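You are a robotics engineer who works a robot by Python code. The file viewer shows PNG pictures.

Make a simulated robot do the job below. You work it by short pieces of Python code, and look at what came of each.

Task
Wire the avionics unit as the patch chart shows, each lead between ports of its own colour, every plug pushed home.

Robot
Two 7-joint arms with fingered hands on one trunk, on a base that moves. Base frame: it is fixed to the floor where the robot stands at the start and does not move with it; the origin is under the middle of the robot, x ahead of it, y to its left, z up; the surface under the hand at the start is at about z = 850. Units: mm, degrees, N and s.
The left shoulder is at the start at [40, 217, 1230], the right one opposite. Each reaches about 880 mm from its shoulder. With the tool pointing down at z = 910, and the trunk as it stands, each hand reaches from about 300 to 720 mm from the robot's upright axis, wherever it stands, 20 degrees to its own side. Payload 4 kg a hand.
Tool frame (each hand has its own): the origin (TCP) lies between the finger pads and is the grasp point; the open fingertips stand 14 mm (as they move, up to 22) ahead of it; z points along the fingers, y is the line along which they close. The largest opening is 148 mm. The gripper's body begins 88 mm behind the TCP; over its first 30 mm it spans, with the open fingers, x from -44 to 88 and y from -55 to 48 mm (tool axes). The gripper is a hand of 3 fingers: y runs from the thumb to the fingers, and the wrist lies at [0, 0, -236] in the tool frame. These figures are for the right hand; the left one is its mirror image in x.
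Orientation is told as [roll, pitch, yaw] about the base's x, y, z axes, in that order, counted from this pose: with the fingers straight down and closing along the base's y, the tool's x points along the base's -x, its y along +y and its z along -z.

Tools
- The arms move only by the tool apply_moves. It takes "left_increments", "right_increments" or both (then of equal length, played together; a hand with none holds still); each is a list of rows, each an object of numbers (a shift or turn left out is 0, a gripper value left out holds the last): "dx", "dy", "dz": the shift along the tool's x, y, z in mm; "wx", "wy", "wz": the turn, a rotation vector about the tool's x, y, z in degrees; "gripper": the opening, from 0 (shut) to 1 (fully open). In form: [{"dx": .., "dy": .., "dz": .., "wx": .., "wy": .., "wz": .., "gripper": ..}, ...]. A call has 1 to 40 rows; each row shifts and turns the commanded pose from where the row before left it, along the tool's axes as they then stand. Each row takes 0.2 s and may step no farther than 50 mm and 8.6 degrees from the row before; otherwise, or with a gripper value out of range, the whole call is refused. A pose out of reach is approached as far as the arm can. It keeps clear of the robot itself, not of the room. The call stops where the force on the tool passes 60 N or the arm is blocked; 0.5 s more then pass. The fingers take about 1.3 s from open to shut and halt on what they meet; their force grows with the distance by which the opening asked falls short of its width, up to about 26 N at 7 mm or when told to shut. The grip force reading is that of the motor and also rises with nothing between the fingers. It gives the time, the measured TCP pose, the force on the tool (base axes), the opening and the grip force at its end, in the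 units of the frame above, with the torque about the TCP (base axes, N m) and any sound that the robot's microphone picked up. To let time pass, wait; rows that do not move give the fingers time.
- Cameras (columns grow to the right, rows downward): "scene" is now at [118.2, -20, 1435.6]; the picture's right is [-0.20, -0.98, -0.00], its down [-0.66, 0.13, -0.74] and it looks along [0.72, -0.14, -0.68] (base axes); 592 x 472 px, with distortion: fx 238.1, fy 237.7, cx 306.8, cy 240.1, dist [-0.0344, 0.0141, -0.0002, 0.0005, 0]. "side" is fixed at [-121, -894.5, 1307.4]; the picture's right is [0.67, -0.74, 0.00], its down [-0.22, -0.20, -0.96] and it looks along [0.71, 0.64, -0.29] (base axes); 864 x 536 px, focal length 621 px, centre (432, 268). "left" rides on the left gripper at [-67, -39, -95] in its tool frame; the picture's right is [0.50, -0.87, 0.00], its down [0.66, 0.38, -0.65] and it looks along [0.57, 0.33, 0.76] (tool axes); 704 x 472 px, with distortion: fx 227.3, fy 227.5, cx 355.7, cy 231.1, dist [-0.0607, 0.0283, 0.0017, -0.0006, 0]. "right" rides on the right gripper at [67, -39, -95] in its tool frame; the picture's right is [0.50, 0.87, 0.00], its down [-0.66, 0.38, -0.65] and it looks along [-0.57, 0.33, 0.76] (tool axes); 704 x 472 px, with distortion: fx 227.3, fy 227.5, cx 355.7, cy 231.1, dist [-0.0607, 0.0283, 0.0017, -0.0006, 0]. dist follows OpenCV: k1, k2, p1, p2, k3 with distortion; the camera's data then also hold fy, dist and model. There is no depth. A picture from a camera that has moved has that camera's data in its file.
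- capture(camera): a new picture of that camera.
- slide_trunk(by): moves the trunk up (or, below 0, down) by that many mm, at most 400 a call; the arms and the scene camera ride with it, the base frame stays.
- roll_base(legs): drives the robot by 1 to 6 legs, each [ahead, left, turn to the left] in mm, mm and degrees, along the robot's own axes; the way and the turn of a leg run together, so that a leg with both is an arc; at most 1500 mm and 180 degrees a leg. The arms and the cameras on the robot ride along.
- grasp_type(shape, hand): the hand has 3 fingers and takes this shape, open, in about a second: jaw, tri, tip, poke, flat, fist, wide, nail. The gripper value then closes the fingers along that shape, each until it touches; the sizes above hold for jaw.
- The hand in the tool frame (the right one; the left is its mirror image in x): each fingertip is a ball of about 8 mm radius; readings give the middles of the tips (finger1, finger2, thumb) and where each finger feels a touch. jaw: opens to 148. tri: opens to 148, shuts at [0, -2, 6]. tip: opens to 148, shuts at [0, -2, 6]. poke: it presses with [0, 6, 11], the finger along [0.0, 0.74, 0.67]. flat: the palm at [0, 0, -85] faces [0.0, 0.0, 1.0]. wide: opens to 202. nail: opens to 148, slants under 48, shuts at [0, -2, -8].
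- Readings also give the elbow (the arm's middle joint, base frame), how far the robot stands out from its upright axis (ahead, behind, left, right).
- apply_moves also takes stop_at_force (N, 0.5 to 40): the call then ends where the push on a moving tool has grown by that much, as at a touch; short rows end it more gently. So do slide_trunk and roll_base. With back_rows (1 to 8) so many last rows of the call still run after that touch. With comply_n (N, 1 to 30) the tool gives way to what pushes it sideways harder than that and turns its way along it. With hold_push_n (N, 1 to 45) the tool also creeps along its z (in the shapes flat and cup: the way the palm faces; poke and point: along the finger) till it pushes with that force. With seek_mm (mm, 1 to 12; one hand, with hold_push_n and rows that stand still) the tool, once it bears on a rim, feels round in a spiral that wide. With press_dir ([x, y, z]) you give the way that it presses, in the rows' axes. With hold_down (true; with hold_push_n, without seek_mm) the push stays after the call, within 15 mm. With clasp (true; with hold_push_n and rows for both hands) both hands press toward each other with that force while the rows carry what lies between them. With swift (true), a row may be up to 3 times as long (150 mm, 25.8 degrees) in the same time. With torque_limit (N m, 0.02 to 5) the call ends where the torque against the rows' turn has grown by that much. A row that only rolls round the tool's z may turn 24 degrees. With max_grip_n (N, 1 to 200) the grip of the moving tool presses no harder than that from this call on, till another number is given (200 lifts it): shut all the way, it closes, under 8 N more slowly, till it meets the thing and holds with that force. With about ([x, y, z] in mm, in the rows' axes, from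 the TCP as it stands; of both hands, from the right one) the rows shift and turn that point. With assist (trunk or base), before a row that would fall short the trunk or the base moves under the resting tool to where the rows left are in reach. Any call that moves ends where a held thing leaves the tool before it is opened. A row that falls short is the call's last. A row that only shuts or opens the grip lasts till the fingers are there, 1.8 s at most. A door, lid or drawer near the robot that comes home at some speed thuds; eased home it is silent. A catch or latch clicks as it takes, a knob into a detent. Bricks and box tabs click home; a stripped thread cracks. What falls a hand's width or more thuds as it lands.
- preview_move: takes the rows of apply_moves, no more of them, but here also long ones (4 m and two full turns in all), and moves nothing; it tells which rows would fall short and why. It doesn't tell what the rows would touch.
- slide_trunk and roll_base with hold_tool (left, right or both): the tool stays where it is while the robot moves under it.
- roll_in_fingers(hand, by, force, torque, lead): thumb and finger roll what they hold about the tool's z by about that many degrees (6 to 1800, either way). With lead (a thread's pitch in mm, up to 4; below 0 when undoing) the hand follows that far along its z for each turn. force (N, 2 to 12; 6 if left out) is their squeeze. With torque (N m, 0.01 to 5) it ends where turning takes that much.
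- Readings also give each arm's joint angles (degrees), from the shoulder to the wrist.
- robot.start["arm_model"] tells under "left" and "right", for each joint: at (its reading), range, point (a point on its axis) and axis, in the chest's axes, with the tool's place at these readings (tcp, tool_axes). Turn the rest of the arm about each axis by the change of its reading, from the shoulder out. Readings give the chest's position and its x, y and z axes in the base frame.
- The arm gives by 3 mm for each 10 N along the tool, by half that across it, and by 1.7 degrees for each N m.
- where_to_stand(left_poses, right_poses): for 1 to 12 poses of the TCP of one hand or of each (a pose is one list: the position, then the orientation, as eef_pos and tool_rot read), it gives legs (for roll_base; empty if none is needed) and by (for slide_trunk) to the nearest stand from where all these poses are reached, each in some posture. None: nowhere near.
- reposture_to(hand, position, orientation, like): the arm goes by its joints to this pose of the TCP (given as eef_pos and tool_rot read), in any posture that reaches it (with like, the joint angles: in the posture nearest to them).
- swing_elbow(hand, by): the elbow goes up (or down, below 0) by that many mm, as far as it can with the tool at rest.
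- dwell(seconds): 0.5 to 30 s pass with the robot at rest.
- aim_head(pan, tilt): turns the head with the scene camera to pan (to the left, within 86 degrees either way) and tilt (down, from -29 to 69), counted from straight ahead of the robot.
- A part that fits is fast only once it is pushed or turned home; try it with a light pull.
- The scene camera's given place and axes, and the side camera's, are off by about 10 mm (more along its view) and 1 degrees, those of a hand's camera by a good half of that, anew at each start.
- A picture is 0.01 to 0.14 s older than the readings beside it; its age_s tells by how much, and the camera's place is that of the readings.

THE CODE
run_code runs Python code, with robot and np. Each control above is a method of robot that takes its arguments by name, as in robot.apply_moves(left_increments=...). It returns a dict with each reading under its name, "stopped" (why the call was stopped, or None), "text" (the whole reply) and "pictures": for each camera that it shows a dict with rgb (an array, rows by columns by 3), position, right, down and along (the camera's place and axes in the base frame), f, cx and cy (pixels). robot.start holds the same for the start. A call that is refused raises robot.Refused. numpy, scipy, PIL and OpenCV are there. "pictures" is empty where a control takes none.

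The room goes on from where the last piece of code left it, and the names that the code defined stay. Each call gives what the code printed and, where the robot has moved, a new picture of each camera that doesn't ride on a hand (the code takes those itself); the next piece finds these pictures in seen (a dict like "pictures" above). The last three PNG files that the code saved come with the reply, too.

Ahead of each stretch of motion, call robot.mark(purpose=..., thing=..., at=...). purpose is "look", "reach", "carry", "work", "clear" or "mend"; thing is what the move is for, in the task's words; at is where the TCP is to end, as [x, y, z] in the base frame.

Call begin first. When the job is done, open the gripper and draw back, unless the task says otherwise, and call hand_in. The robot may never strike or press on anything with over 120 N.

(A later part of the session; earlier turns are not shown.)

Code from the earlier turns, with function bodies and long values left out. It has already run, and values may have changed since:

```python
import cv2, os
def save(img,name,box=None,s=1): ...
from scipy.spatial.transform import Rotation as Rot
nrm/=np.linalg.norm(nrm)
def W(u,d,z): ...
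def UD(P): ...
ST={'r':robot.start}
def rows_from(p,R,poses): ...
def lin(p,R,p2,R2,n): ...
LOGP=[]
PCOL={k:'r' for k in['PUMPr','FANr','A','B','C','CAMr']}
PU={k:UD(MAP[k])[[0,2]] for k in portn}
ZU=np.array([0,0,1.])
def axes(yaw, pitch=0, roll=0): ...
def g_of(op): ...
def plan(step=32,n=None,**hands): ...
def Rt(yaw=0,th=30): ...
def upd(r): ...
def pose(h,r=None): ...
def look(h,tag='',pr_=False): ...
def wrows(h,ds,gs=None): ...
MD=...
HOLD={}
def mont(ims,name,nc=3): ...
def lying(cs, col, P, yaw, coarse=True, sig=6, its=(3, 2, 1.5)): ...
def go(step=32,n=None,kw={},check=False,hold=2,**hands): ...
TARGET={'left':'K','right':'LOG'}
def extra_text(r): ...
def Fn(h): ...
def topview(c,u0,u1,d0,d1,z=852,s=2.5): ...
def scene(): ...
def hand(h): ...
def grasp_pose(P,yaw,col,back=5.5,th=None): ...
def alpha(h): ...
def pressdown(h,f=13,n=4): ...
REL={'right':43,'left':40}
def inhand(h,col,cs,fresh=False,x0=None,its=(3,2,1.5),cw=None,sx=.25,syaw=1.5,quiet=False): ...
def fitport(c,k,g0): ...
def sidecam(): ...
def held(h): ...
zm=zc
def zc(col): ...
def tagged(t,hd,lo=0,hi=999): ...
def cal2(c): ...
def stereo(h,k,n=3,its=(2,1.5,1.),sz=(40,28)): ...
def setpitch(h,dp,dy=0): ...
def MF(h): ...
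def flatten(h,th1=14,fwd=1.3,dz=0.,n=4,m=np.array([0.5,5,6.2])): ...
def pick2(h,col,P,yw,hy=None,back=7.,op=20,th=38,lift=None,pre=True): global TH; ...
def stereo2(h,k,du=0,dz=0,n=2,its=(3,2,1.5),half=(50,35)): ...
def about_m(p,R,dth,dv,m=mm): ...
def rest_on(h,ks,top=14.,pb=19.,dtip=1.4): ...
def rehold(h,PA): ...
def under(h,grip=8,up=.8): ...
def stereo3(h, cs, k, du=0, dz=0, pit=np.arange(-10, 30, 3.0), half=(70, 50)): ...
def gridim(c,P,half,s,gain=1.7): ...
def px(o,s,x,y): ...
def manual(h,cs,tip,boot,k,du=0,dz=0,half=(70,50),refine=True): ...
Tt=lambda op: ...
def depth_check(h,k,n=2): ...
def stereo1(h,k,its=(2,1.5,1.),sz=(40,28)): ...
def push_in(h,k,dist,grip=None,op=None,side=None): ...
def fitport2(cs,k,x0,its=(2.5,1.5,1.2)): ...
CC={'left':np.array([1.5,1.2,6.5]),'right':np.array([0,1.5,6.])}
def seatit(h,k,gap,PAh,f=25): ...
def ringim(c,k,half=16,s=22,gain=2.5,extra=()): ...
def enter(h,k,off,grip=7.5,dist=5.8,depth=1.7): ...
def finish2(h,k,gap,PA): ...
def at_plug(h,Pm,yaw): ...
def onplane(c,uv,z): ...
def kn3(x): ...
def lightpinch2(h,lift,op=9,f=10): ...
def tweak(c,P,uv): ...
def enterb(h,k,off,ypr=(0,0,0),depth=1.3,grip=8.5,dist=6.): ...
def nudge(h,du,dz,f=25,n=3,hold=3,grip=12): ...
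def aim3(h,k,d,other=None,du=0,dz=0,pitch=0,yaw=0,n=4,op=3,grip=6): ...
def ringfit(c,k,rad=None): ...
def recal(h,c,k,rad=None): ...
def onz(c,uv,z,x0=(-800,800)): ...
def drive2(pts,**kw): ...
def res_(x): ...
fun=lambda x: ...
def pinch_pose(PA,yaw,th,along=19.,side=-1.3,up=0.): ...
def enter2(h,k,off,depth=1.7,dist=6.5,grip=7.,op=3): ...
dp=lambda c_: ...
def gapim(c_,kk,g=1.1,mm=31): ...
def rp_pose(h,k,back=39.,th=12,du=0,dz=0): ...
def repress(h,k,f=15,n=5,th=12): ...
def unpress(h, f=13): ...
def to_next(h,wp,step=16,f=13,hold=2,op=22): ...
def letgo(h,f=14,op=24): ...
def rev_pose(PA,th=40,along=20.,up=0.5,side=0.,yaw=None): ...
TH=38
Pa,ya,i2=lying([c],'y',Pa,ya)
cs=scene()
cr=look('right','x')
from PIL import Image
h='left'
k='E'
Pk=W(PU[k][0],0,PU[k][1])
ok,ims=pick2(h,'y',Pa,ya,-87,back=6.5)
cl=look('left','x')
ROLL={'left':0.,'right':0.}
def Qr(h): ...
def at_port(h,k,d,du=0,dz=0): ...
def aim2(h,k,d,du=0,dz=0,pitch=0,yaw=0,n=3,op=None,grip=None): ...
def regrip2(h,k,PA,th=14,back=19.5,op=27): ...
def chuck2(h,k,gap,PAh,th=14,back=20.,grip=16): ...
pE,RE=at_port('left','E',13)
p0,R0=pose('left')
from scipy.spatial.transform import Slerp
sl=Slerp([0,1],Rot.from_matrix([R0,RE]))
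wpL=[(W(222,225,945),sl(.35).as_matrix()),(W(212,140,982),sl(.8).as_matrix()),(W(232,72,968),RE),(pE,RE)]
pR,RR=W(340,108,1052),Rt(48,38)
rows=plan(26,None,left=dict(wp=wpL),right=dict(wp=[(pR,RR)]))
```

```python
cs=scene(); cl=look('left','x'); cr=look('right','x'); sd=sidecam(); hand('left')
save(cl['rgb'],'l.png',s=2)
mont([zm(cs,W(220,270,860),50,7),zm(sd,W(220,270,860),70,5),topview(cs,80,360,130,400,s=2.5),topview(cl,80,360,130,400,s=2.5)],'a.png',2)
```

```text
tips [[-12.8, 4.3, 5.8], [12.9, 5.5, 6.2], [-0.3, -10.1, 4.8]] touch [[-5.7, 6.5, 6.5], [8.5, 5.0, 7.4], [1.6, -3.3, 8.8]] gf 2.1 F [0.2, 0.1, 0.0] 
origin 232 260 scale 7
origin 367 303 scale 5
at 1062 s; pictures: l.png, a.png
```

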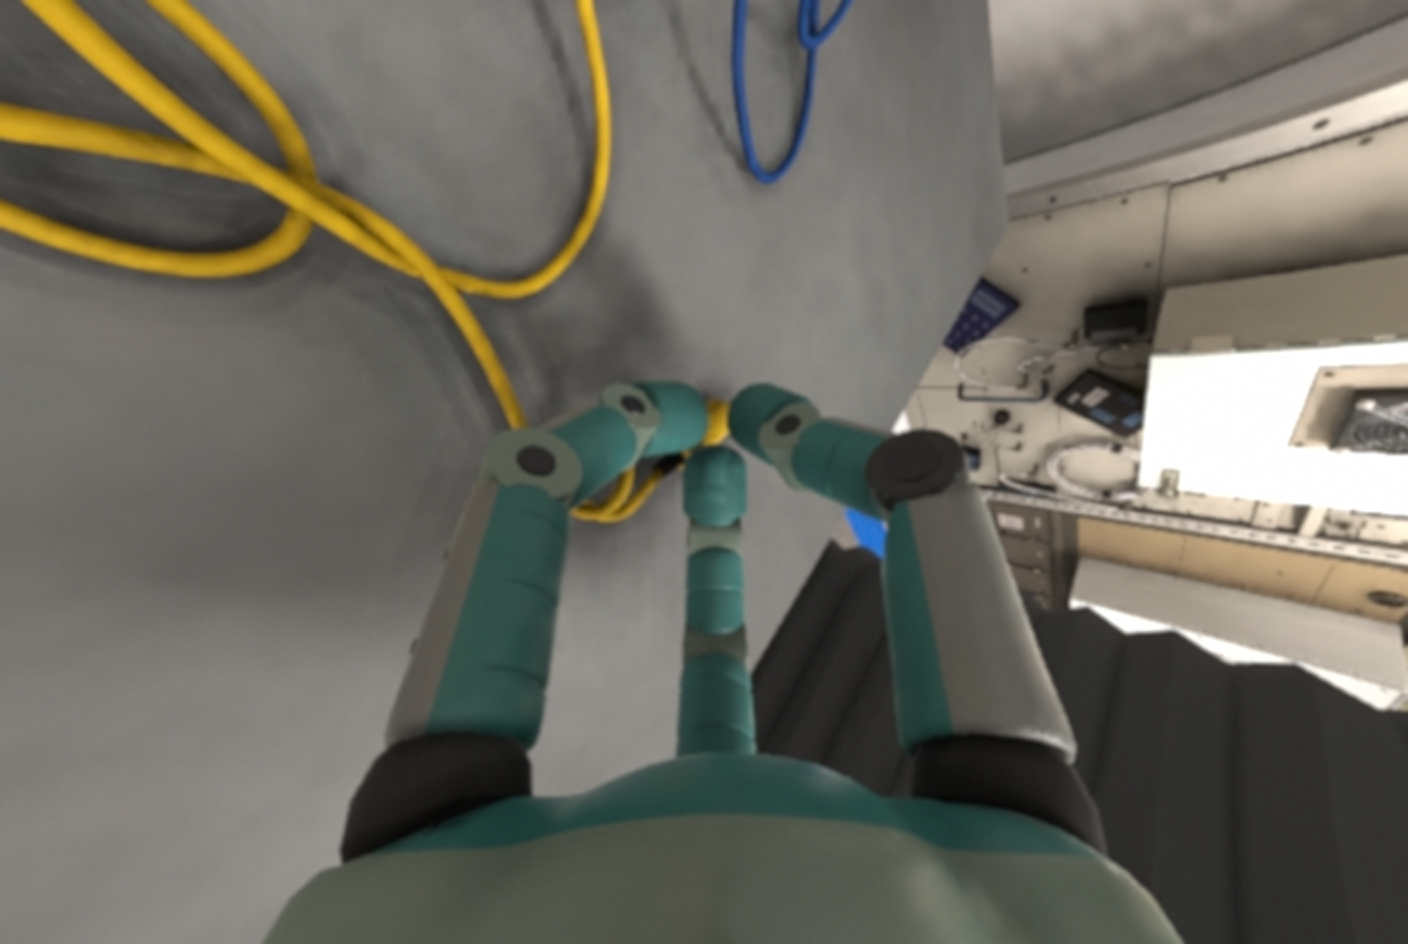

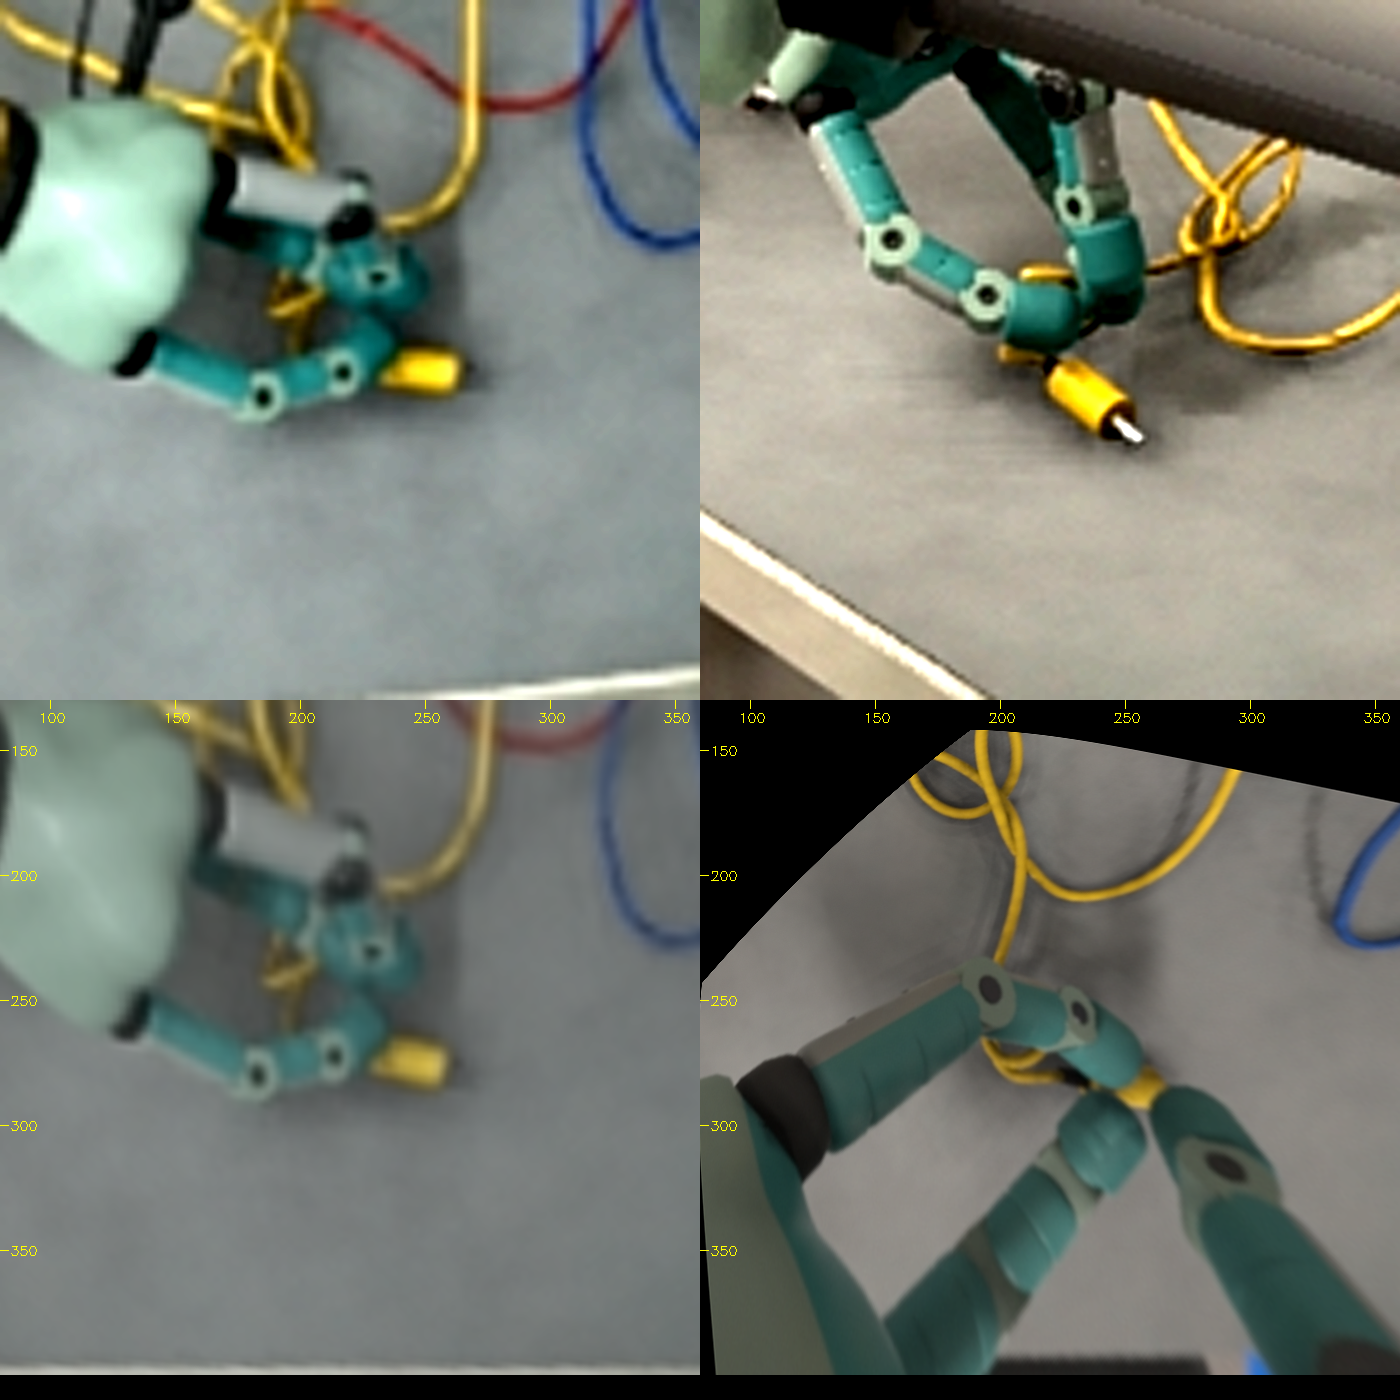

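```python
ims=[]
for i,c in enumerate(LOGP):
    if c.get('tag') in('seat','held'):
        print(i,c['hand'],c['tag'],UD(c['tp']).round(1),'th',np.degrees(np.arcsin(-c['tR'][2,2])).round(0),c['tips'].tolist())
hs=[c for c in LOGP if c.get('tag')=='held'][-12:]
def cropc(c):
    im=c['rgb'][165:265,305:405]; 
    if c['hand']=='right': im=c['rgb'][165:265,305:405][:,::-1]
    return cv2.resize(im,None,fx=4,fy=4,interpolation=cv2.INTER_CUBIC)
mont([cropc(c) for c in hs],'a.png',4)
```

```text
24 left seat [534.9 129.2 872.7] th 30.0 [[-21.9, 12.1, 6.4], [21.4, 12.4, 5.1], [0.0, -25.9, 5.4]]
51 right seat [361.1 156.4 873. ] th 30.0 [[22.3, 11.9, 6.2], [-23.4, 12.7, 5.6], [-0.1, -25.9, 5.9]]
52 right held [362.4 156.2 867.3] th 30.0 [[11.1, 2.6, 5.5], [-9.3, 3.2, 5.0], [-0.5, -1.6, 3.8]]
61 right seat [364.  154.5 869.4] th 40.0 [[18.4, 7.9, 4.9], [-19.6, 9.8, 6.4], [-0.2, -23.0, 6.1]]
74 left seat [299.2 171.4 869.2] th 40.0 [[-15.8, 9.5, 5.8], [16.3, 8.9, 6.0], [0.3, -18.2, 6.2]]
75 left held [296.7 171.7 866.9] th 40.0 [[-12.6, 6.0, 4.4], [13.1, 6.4, 4.1], [0.6, -15.0, 4.7]]
122 right seat [234.3 176.7 869.1] th 33.0 [[18.0, 9.1, 6.1], [-17.1, 9.3, 6.3], [0.3, -20.0, 5.5]]
123 right held [235.8 177.7 889. ] th 33.0 [[12.5, 5.0, 5.2], [-13.0, 5.2, 5.1], [0.4, -5.0, 4.3]]
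126 left seat [185.1 171.3 871.9] th 33.0 [[-18.4, 9.7, 6.1], [18.0, 10.6, 5.5], [-0.2, -21.3, 5.8]]
127 left held [183.9 170.1 890.4] th 33.0 [[-13.0, 4.7, 4.8], [13.2, 4.9, 5.0], [0.6, -4.7, 3.6]]
148 left seat [302.   37.7 869.3] th 33.0 [[-18.1, 9.1, 4.9], [17.5, 8.9, 6.2], [-0.1, -19.6, 5.7]]
149 left held [300.4  39.5 872.6] th 33.0 [[-14.3, 7.5, 6.9], [14.9, 8.1, 6.7], [0.1, -13.5, 5.9]]
160 left seat [299.7  58.5 868.9] th 33.0 [[-17.4, 9.1, 6.5], [15.7, 9.4, 5.7], [0.4, -20.9, 6.0]]
161 left held [299.   56.7 889.1] th 33.0 [[-14.0, 7.6, 7.8], [12.1, 7.2, 7.1], [0.0, -12.1, 5.6]]
192 left seat [471.5 228.1 868.3] th 42.0 [[-16.3, 9.3, 5.5], [14.9, 8.3, 6.3], [0.0, -17.8, 5.9]]
193 left held [471.4 228.8 867.5] th 42.0 [[-12.5, 5.4, 4.8], [13.8, 6.0, 4.6], [0.6, -14.4, 4.8]]
194 left held [322.4 254.5 934.6] th 42.0 [[-12.5, 5.4, 4.8], [13.1, 6.3, 6.1], [-0.1, -12.8, 5.3]]
196 left held [310.6 239.  928.5] th 42.0 [[-12.5, 5.4, 4.8], [13.1, 6.3, 6.1], [-0.1, -12.8, 5.3]]
216 left seat [ 86.3  48.6 868.4] th 35.0 [[-13.4, 7.3, 5.6], [13.0, 6.8, 6.2], [-0.2, -14.0, 6.1]]
224 left seat [ 80.7  30.5 870.3] th 38.0 [[-15.4, 8.0, 5.8], [16.5, 10.1, 5.9], [0.0, -18.1, 6.3]]
239 left seat [ 77.9  35.7 869. ] th 38.0 [[-15.3, 7.8, 5.5], [15.7, 8.3, 4.2], [-0.7, -18.4, 6.0]]
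240 left held [ 78.   38.  875.2] th 38.0 [[-12.8, 7.4, 7.2], [13.1, 6.7, 7.5], [-0.4, -12.1, 5.6]]
274 left seat [224.7 256.4 868.5] th 39.0 [[-15.9, 8.0, 5.9], [14.7, 8.4, 5.6], [0.3, -18.2, 6.1]]
275 left held [223.7 256.5 866. ] th 38.0 [[-13.4, 5.7, 5.0], [13.0, 5.6, 5.2], [1.3, -12.6, 3.9]]
297 left seat [-173.4  149.7  869.7] th 38.0 [[-15.8, 7.7, 6.3], [14.7, 8.0, 5.6], [0.1, -17.8, 6.1]]
298 left held [-170.2  149.1  868.7] th 38.0 [[-13.3, 6.0, 5.4], [13.0, 6.1, 3.9], [0.0, -14.1, 5.1]]
300 right seat [-124.7  156.2  867.6] th 38.0 [[15.4, 8.3, 5.9], [-14.5, 8.8, 6.2], [-0.1, -18.1, 6.0]]
301 right held [-125.3  153.7  885.7] th 38.0 [[14.0, 4.9, 5.6], [-13.3, 5.0, 6.1], [-0.4, -9.0, 3.7]]
334 left seat [-16.  225.1 868.8] th 38.0 [[-15.4, 8.7, 5.4], [14.9, 8.9, 6.6], [-0.5, -18.0, 6.3]]
335 left held [-15.  225.9 870.6] th 38.0 [[-13.2, 4.0, 6.4], [13.7, 4.5, 5.8], [0.3, -12.4, 4.8]]
338 left seat [-43.3  76.9 869.9] th 33.0 [[-17.0, 8.4, 5.9], [17.0, 9.2, 6.4], [-0.2, -20.5, 6.3]]
339 left held [-42.3  75.2 887.7] th 33.0 [[-13.1, 6.4, 5.2], [14.7, 7.2, 5.7], [-0.1, -13.9, 4.9]]
341 right seat [  5.1 100.6 867.8] th 33.0 [[17.5, 8.8, 4.9], [-17.1, 10.6, 5.8], [0.6, -20.2, 5.9]]
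342 right held [  5.6 122.5 889.4] th 33.0 [[14.3, 4.8, 6.7], [-14.1, 4.9, 5.6], [-0.1, -13.5, 4.3]]
377 right seat [-475.8  160.   868. ] th 38.0 [[14.8, 8.0, 5.9], [-15.0, 8.4, 6.4], [0.1, -17.6, 4.9]]
378 right held [-474.9  159.8  864.6] th 38.0 [[13.6, 6.0, 6.2], [-12.0, 5.6, 5.1], [-0.3, -15.2, 3.9]]
381 left seat [-521.3  167.4  869.4] th 38.0 [[-15.0, 7.2, 5.5], [14.4, 7.4, 5.4], [-0.1, -17.7, 6.0]]
382 left held [-521.3  168.1  868. ] th 38.0 [[-12.6, 4.6, 4.4], [13.7, 6.9, 5.1], [-0.2, -13.9, 5.2]]
450 left seat [226.5 266.  868.5] th 38.0 [[-15.6, 7.2, 4.3], [14.3, 7.5, 5.8], [-0.3, -18.2, 5.5]]
451 left held [227.5 265.5 890.1] th 38.0 [[-12.8, 4.3, 5.8], [12.9, 5.5, 6.2], [-0.3, -10.1, 4.8]]
at 1062 s; pictures: a.png
```

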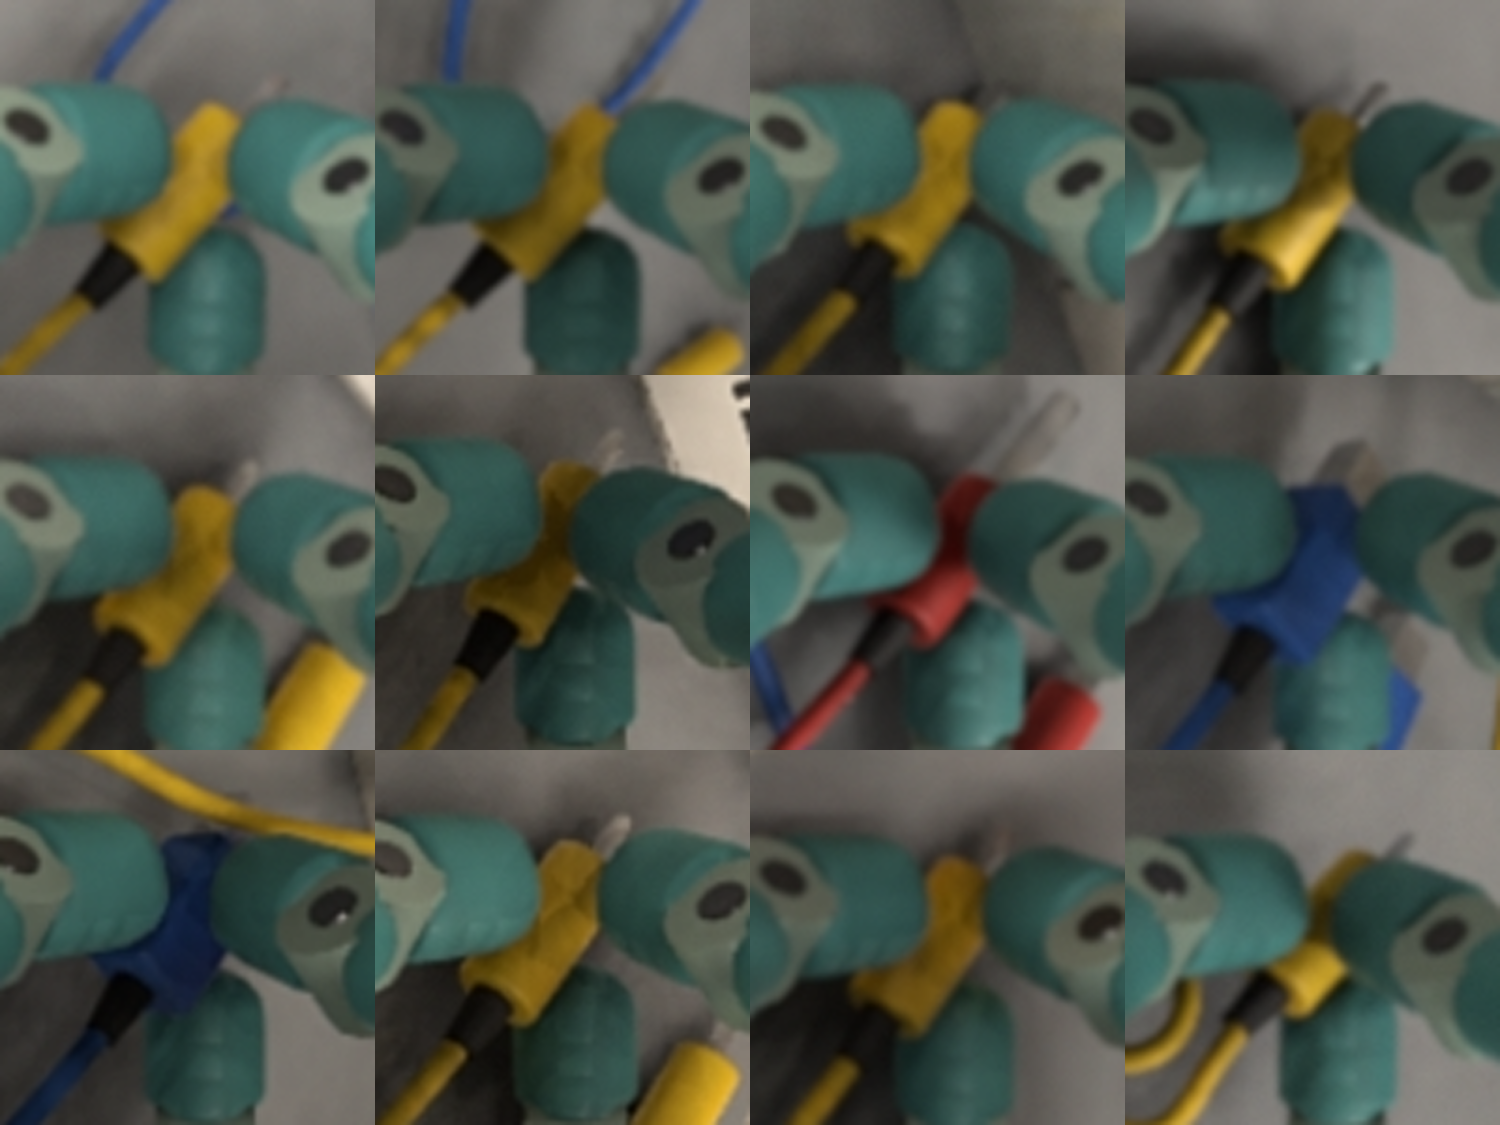

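```python
sd['hand']='side'
P1,y1,ims=lying([cl,cs,sd],'y',W(245,278,855),-102,coarse=False,its=(3,2,1.5))
P2,y2,im2=lying([cl],'y',W(245,279,855),-102,coarse=False)
P3,y3,im3=lying([sd],'y',W(245,278,855),-102,coarse=False)
P4,y4,im4=lying([cs],'y',W(245,276,855),-102,coarse=False)
mont(ims+im2+im3+im4,'a.png',3)
```

```text
lying y [244.2 276.4 855.5] -101.6 n [29, 119, 192]
lying y [245.3 279.9 855.5] -105.3 n [23]
lying y [245.5 276.8 855.5] -101.7 n [190]
lying y [244.  275.6 855.5] -94.3 n [111]
at 1062 s; pictures: a.png
```

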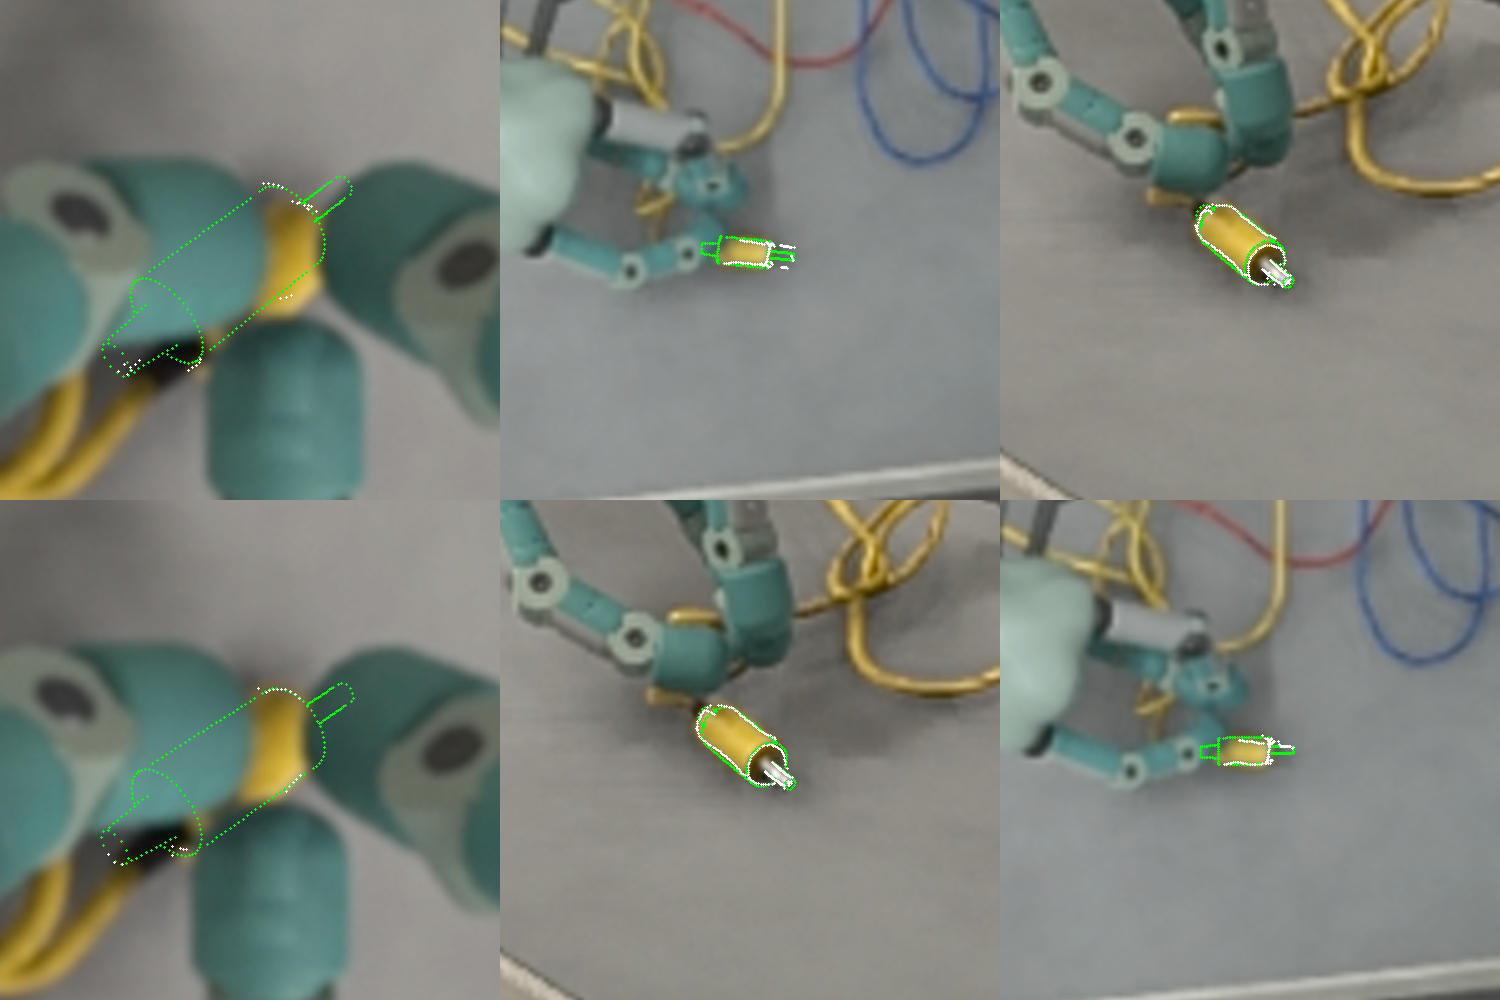

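```python
def seat3(h,col,P,yw,hy=None,back=6.5,op=20,th=38):
    global TH
    TH=th; REL[h]=th; HOLD.pop(h,None); hy=yw if hy is None else hy
    p,R=grasp_pose(P,hy,col,back); G_=P-axes(yw)[:,0]*back; p[:2]=(G_-R@np.array([0,8,6.]))[:2]
    p0,R0=pose(h); n=max(2,int(np.ceil(np.linalg.norm(p+ZU*12-p0)/10)),int(np.ceil(np.degrees(Rot.from_matrix(R0.T@R).magnitude())/7)))
    ps=lin(p0,R0,p+ZU*12,R,n)+[(p+ZU*6,R),(p+ZU*1.5,R),(p,R),(p,R)]; ps[0]=ps[0]+(g_of(op),)
    rows=rows_from(p0,R0,ps); t=robot.preview_move(**{h+'_increments':rows})['text']
    if 'fall short' in t: print(t); return None
    r=upd(robot.apply_moves(**{h+'_increments':rows},max_grip_n=2))
    if 'short' in r['text']: print(extra_text(r))
    c=look(h,'seat'); P2,yw2,ims=lying([c],col,P,yw,coarse=False); pp,RR=pose(h)
    off=axes(yw2).T@(P2-(pp+RR@[0,8,6.])); print('seat: plug from pinch',off,'z',(pp[2]-p[2]).round(1)); hand(h)
    return P2,yw2,off,ims
Pa=W(245.3,279.3,855.5); ya=-102
robot.mark(purpose='mend',thing='yellow plug for COMPUTER E',at=list(grasp_pose(Pa,-97,'y',5.5,38)[0]))
out=seat3('left','y',Pa,ya,-97,back=5.5)
if out:
    cl=LOGP[-1]; sd=sidecam(); mont(out[3]+[zm(sd,Pa,40,6),zm(cl,Pa,100,3,gain=1.2)],'a.png',3)
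```

```text
lying y [243.8 280.5 855.5] -99.5 n [120]
seat: plug from pinch [ 5.3 -0.9 -3. ] z 0.9
 tips [[-15.3, 7.7, 4.1], [14.6, 7.1, 5.8], [0.1, -17.6, 6.7]] touch [[-15.8, 13.7, 9.6], [17.8, 14.3, 10.8], None] gf 0.1 F [-1.7, 1.4, 4.4] 
origin 404 343 scale 6
origin 245 113 scale 3
at 1064 s; pictures: scene, side, a.png
```

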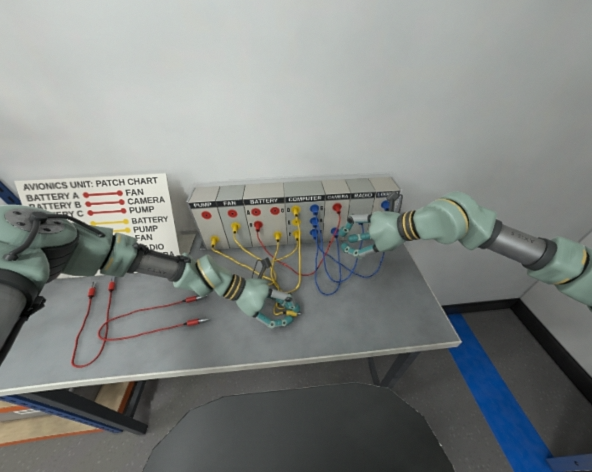

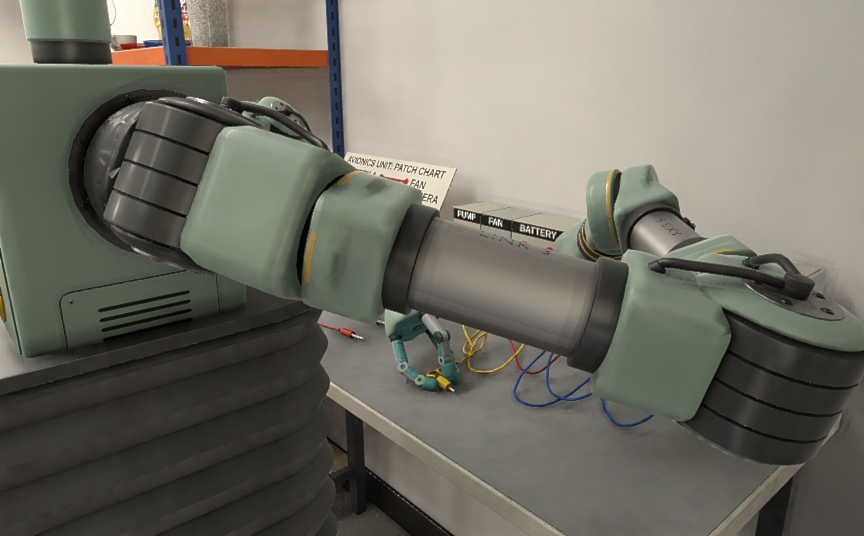

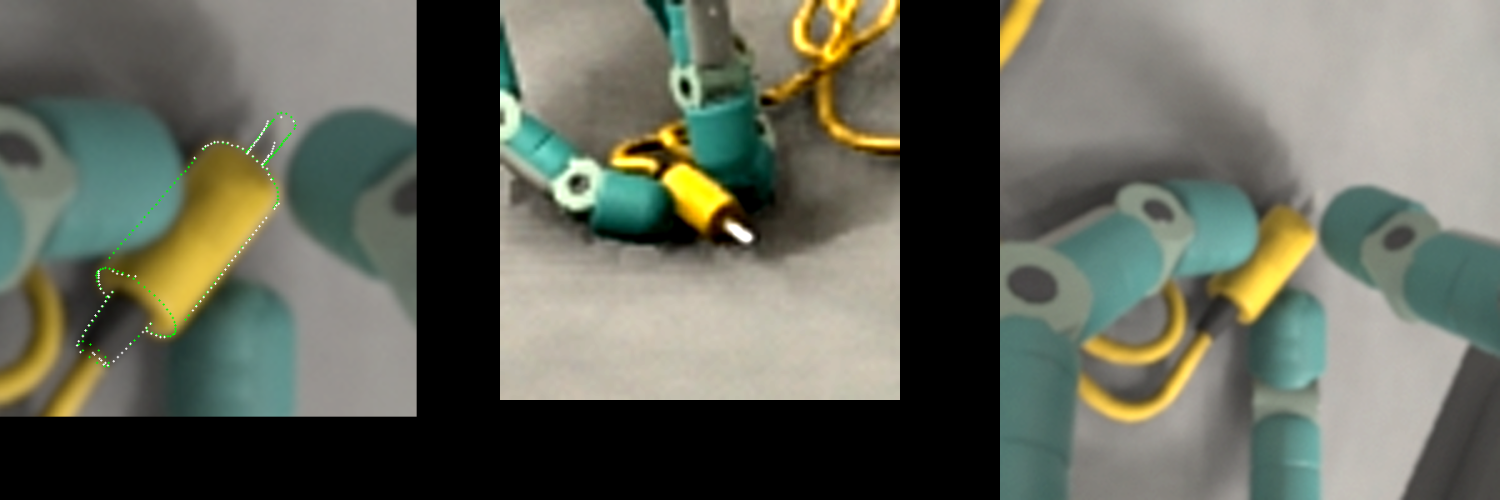

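```python
h='left'
pressdown(h,11,4)
r=upd(robot.apply_moves(**{h+'_increments':wrows(h,[-ZU*.4,0*ZU,0*ZU],[g_of(10),None,None])},max_grip_n=2.2)); hand(h); print(r[h+'_gripper'] if h+'_gripper' in r else [k_ for k_ in r.keys()])
cl=look(h,'closed'); sd=sidecam(); mont([zm(cl,Pa,50,6,gain=1.2),zm(sd,Pa,40,7)],'a.png',2)
```

```text
tips [[-15.3, 7.7, 4.1], [14.7, 7.4, 5.2], [0.1, -17.6, 6.7]] touch [[-16.7, 14.2, 9.6], [17.7, 14.1, 10.6], None] gf 0.1 F [-0.4, 1.5, 11.5] 
 tips [[-12.6, 4.3, 5.2], [13.4, 4.2, 5.4], [-0.1, -12.3, 5.8]] touch [[-7.7, 5.2, 7.3], [11.2, 7.4, 8.3], None] gf 2.3 F [0.2, 0.5, 5.5] 
['stopped', 'text', 't', 'left_eef_pos', 'left_tool_rot', 'left_wrist_force', 'left_mean force', 'left_moment', 'left_opening', 'left_finger_force', 'left_shape', 'left_fingertips', 'left_touch', 'left_joint angles', 'left_elbow', 'right_eef_pos', 'right_tool_rot', 'right_wrist_force', 'right_mean force', 'right_moment', 'right_opening', 'right_finger_force', 'right_shape', 'right_fingertips', 'right_joint angles', 'right_elbow', "left joints allow a turn about the tool's z of", 'trunk travel left (down, up)', 'robot x, y, heading', 'stands out', 'chest position', 'chest axes', 'head pan, tilt', 'pictures']
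origin 302 166 scale 6
origin 404 343 scale 7
at 1067 s; pictures: scene, side, a.png
```

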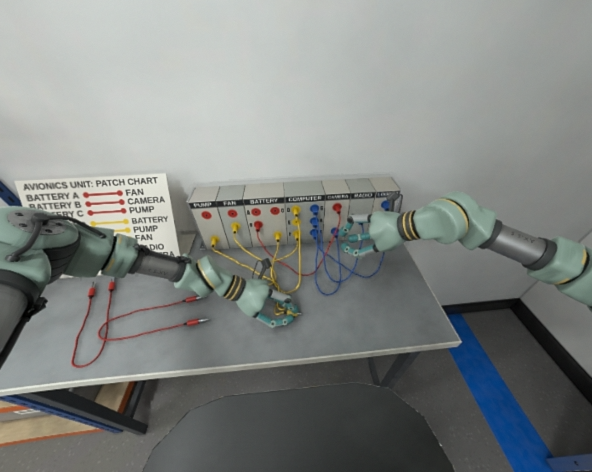

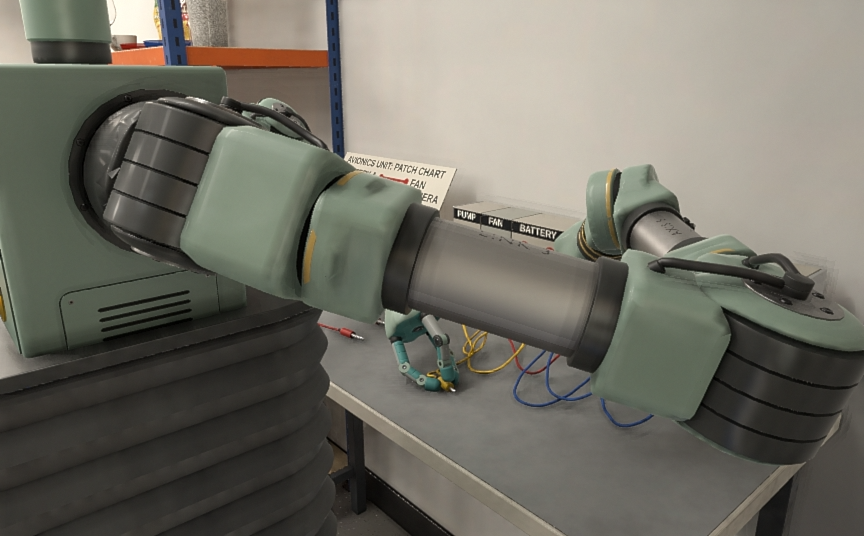

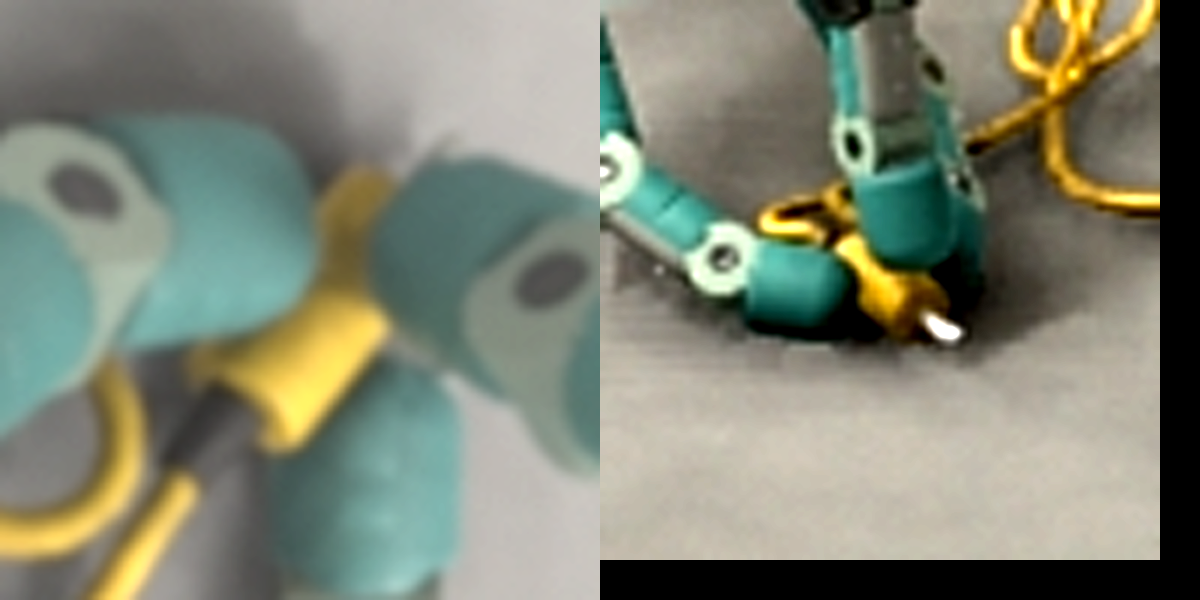

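```python
robot.mark(purpose='carry',thing='yellow plug for COMPUTER E',at=list(W(270,49,955)))
r=upd(robot.apply_moves(**{h+'_increments':wrows(h,[ZU*3,ZU*4,ZU*6,ZU*7+nrm*2,ZU*5+nrm*3,0*ZU])},max_grip_n=2.2)); hand(h)
c=look(h,'held'); ims=inhand(h,'y',[c],fresh=True); alpha(h)
r=upd(robot.dwell(seconds=.5)); hand(h); c=look(h,'x'); ims+=inhand(h,'y',[c]); alpha(h); mont(ims,'a.png',2)
```

```text
STOPPED: stopped in row 4 (left hand): the held thing left the tool; the commanded pose is now the measured one
 tips [[-13.2, 6.7, 6.8], [12.7, 6.5, 7.1], [-0.7, -13.2, 6.0]] touch [[-6.9, 8.2, 7.2], [10.1, 9.8, 8.3], None] gf 0.0 F [0.0, 1.4, 2.6] 
left in tool [ 1.  -2.9 22.4  0.5  5.1  0. ] n [98] | tip udz [272.5 284.1 858.2] ypr [-96.4   5.    0.2]
 tips from plug front (along, side, up) [-17.8   1.4   3.6] thumb [-5.   1.8 18.7] gap 25.9
 tips [[-13.2, 6.7, 6.8], [12.7, 6.5, 7.1], [-0.7, -13.2, 6.0]] touch [[-7.0, 8.5, 6.9], [7.8, 7.9, 8.3], None] gf 0.1 F [0.1, -0.2, 1.3] 
left in tool [ 1.  -2.8 22.6  0.6  4.9  0. ] n [95] | tip udz [272.9 283.9 857.9] ypr [-96.3   4.7   0.2]
 tips from plug front (along, side, up) [-17.8   1.4   3.8] thumb [-5.1  1.8 18.9] gap 25.9
at 1068 s; pictures: scene, side, a.png
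```

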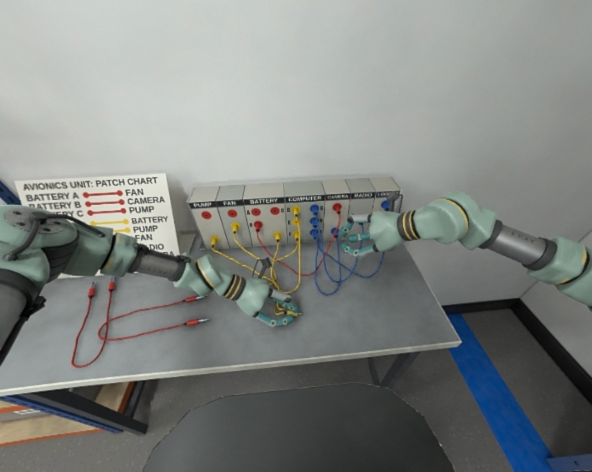

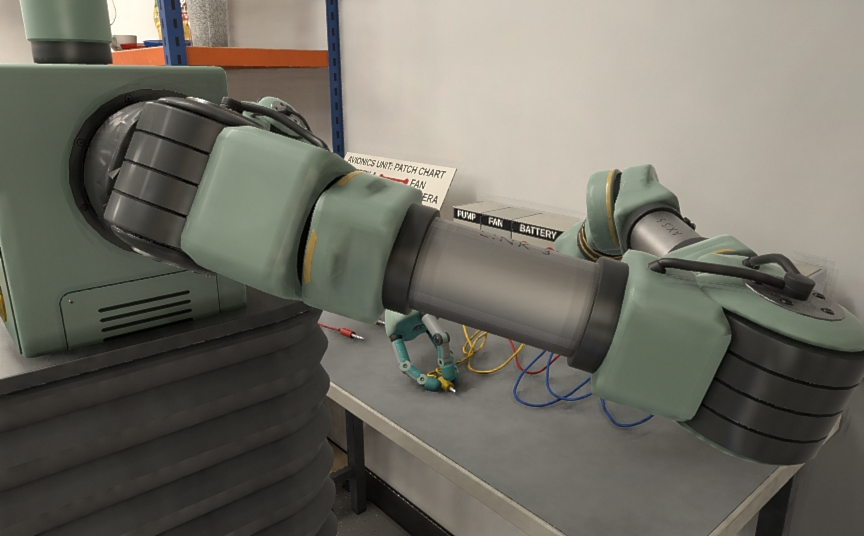

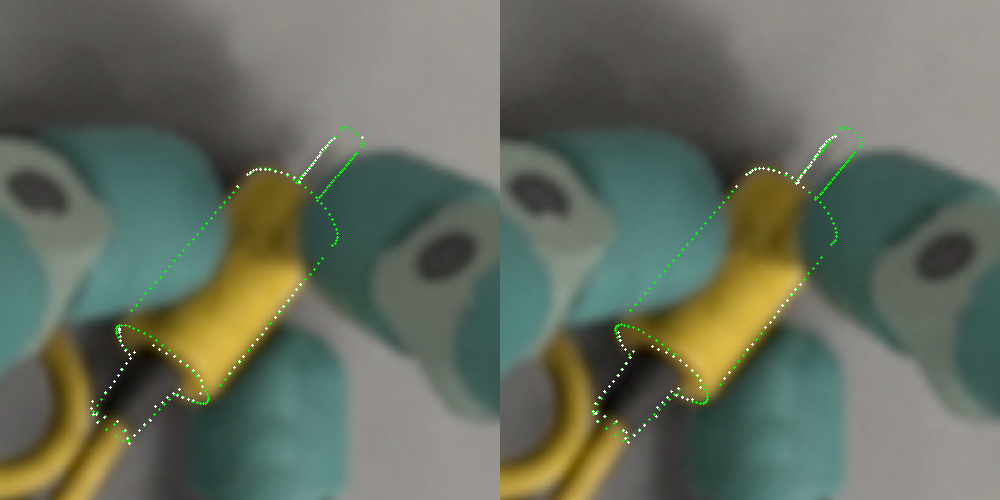

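```python
r=upd(robot.apply_moves(**{h+'_increments':wrows(h,[ZU*3,ZU*5,ZU*8+nrm*2,ZU*8+nrm*3,ZU*5+nrm*3,0*ZU])})); hand(h)
c=look(h,'held'); ims=inhand(h,'y',[c]); alpha(h); mont(ims,'a.png',2)
```

```text
tips [[-12.9, 6.9, 6.1], [13.5, 7.1, 6.3], [-0.7, -13.2, 6.0]] touch [[-6.2, 7.7, 7.0], [7.7, 6.8, 7.1], None] gf 0.1 F [0.2, 0.2, 0.3] 
left in tool [ 0.9 -3.3 21.9  1.5  7.8  0. ] n [101] | tip udz [272.3 275.8 887.9] ypr [-95.5   7.7   0.3]
 tips from plug front (along, side, up) [-18.3   1.1   4. ] thumb [-4.   1.8 18.2] gap 26.4
at 1071 s; pictures: scene, side, a.png
```

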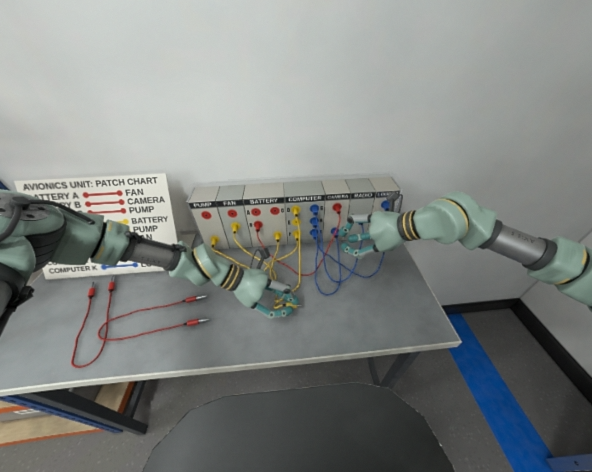

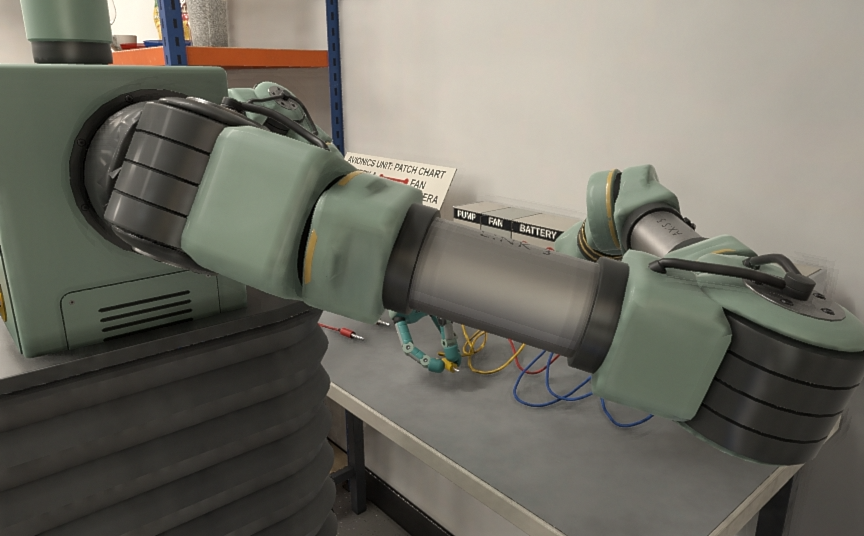

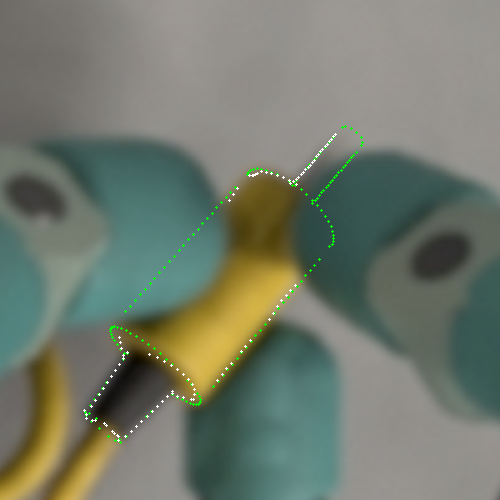

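```python
pE,RE=at_port('left','E',15); p0,R0=pose('left')
sl=Slerp([0,1],Rot.from_matrix([R0,RE]))
wpL=[(W(226,228,945),sl(.35).as_matrix()),(W(212,140,982),sl(.8).as_matrix()),(W(232,74,968),RE),(pE,RE)]
robot.mark(purpose='carry',thing='yellow plug for COMPUTER E',at=list(pE))
r=go(26,check=True,left=dict(wp=wpL),right=dict(wp=[(pR,RR)])); hand(h); print(extra_text(r))
c1=look('left','s'); c2=look('right','s')
ims=inhand(h,'y',[c1]); alpha(h)
save(c1['rgb'],'l.png',s=2); mont(ims+[zm(c2,Pk-nrm*30,50,7,gain=1.3)],'a.png',2)
```

```text
tips [[-11.8, 7.0, 6.1], [12.6, 6.1, 6.2], [-0.7, -13.2, 6.0]] touch [[-6.8, 6.8, 6.0], [7.7, 8.0, 7.8], None] gf 0.1 F [-0.1, 1.0, 0.0] 
[]
left in tool [ 0.4 -3.6 21.3  3.  10.1 -0. ] n [87] | tip udz [272.8  14.6 944.2] ypr [  2.5   1.  -34.6]
 tips from plug front (along, side, up) [-17.7   0.9   4.5] thumb [-3.   1.4 17.8] gap 24.4
origin 330 85 scale 7
at 1079 s; pictures: scene, side, l.png, a.png
```

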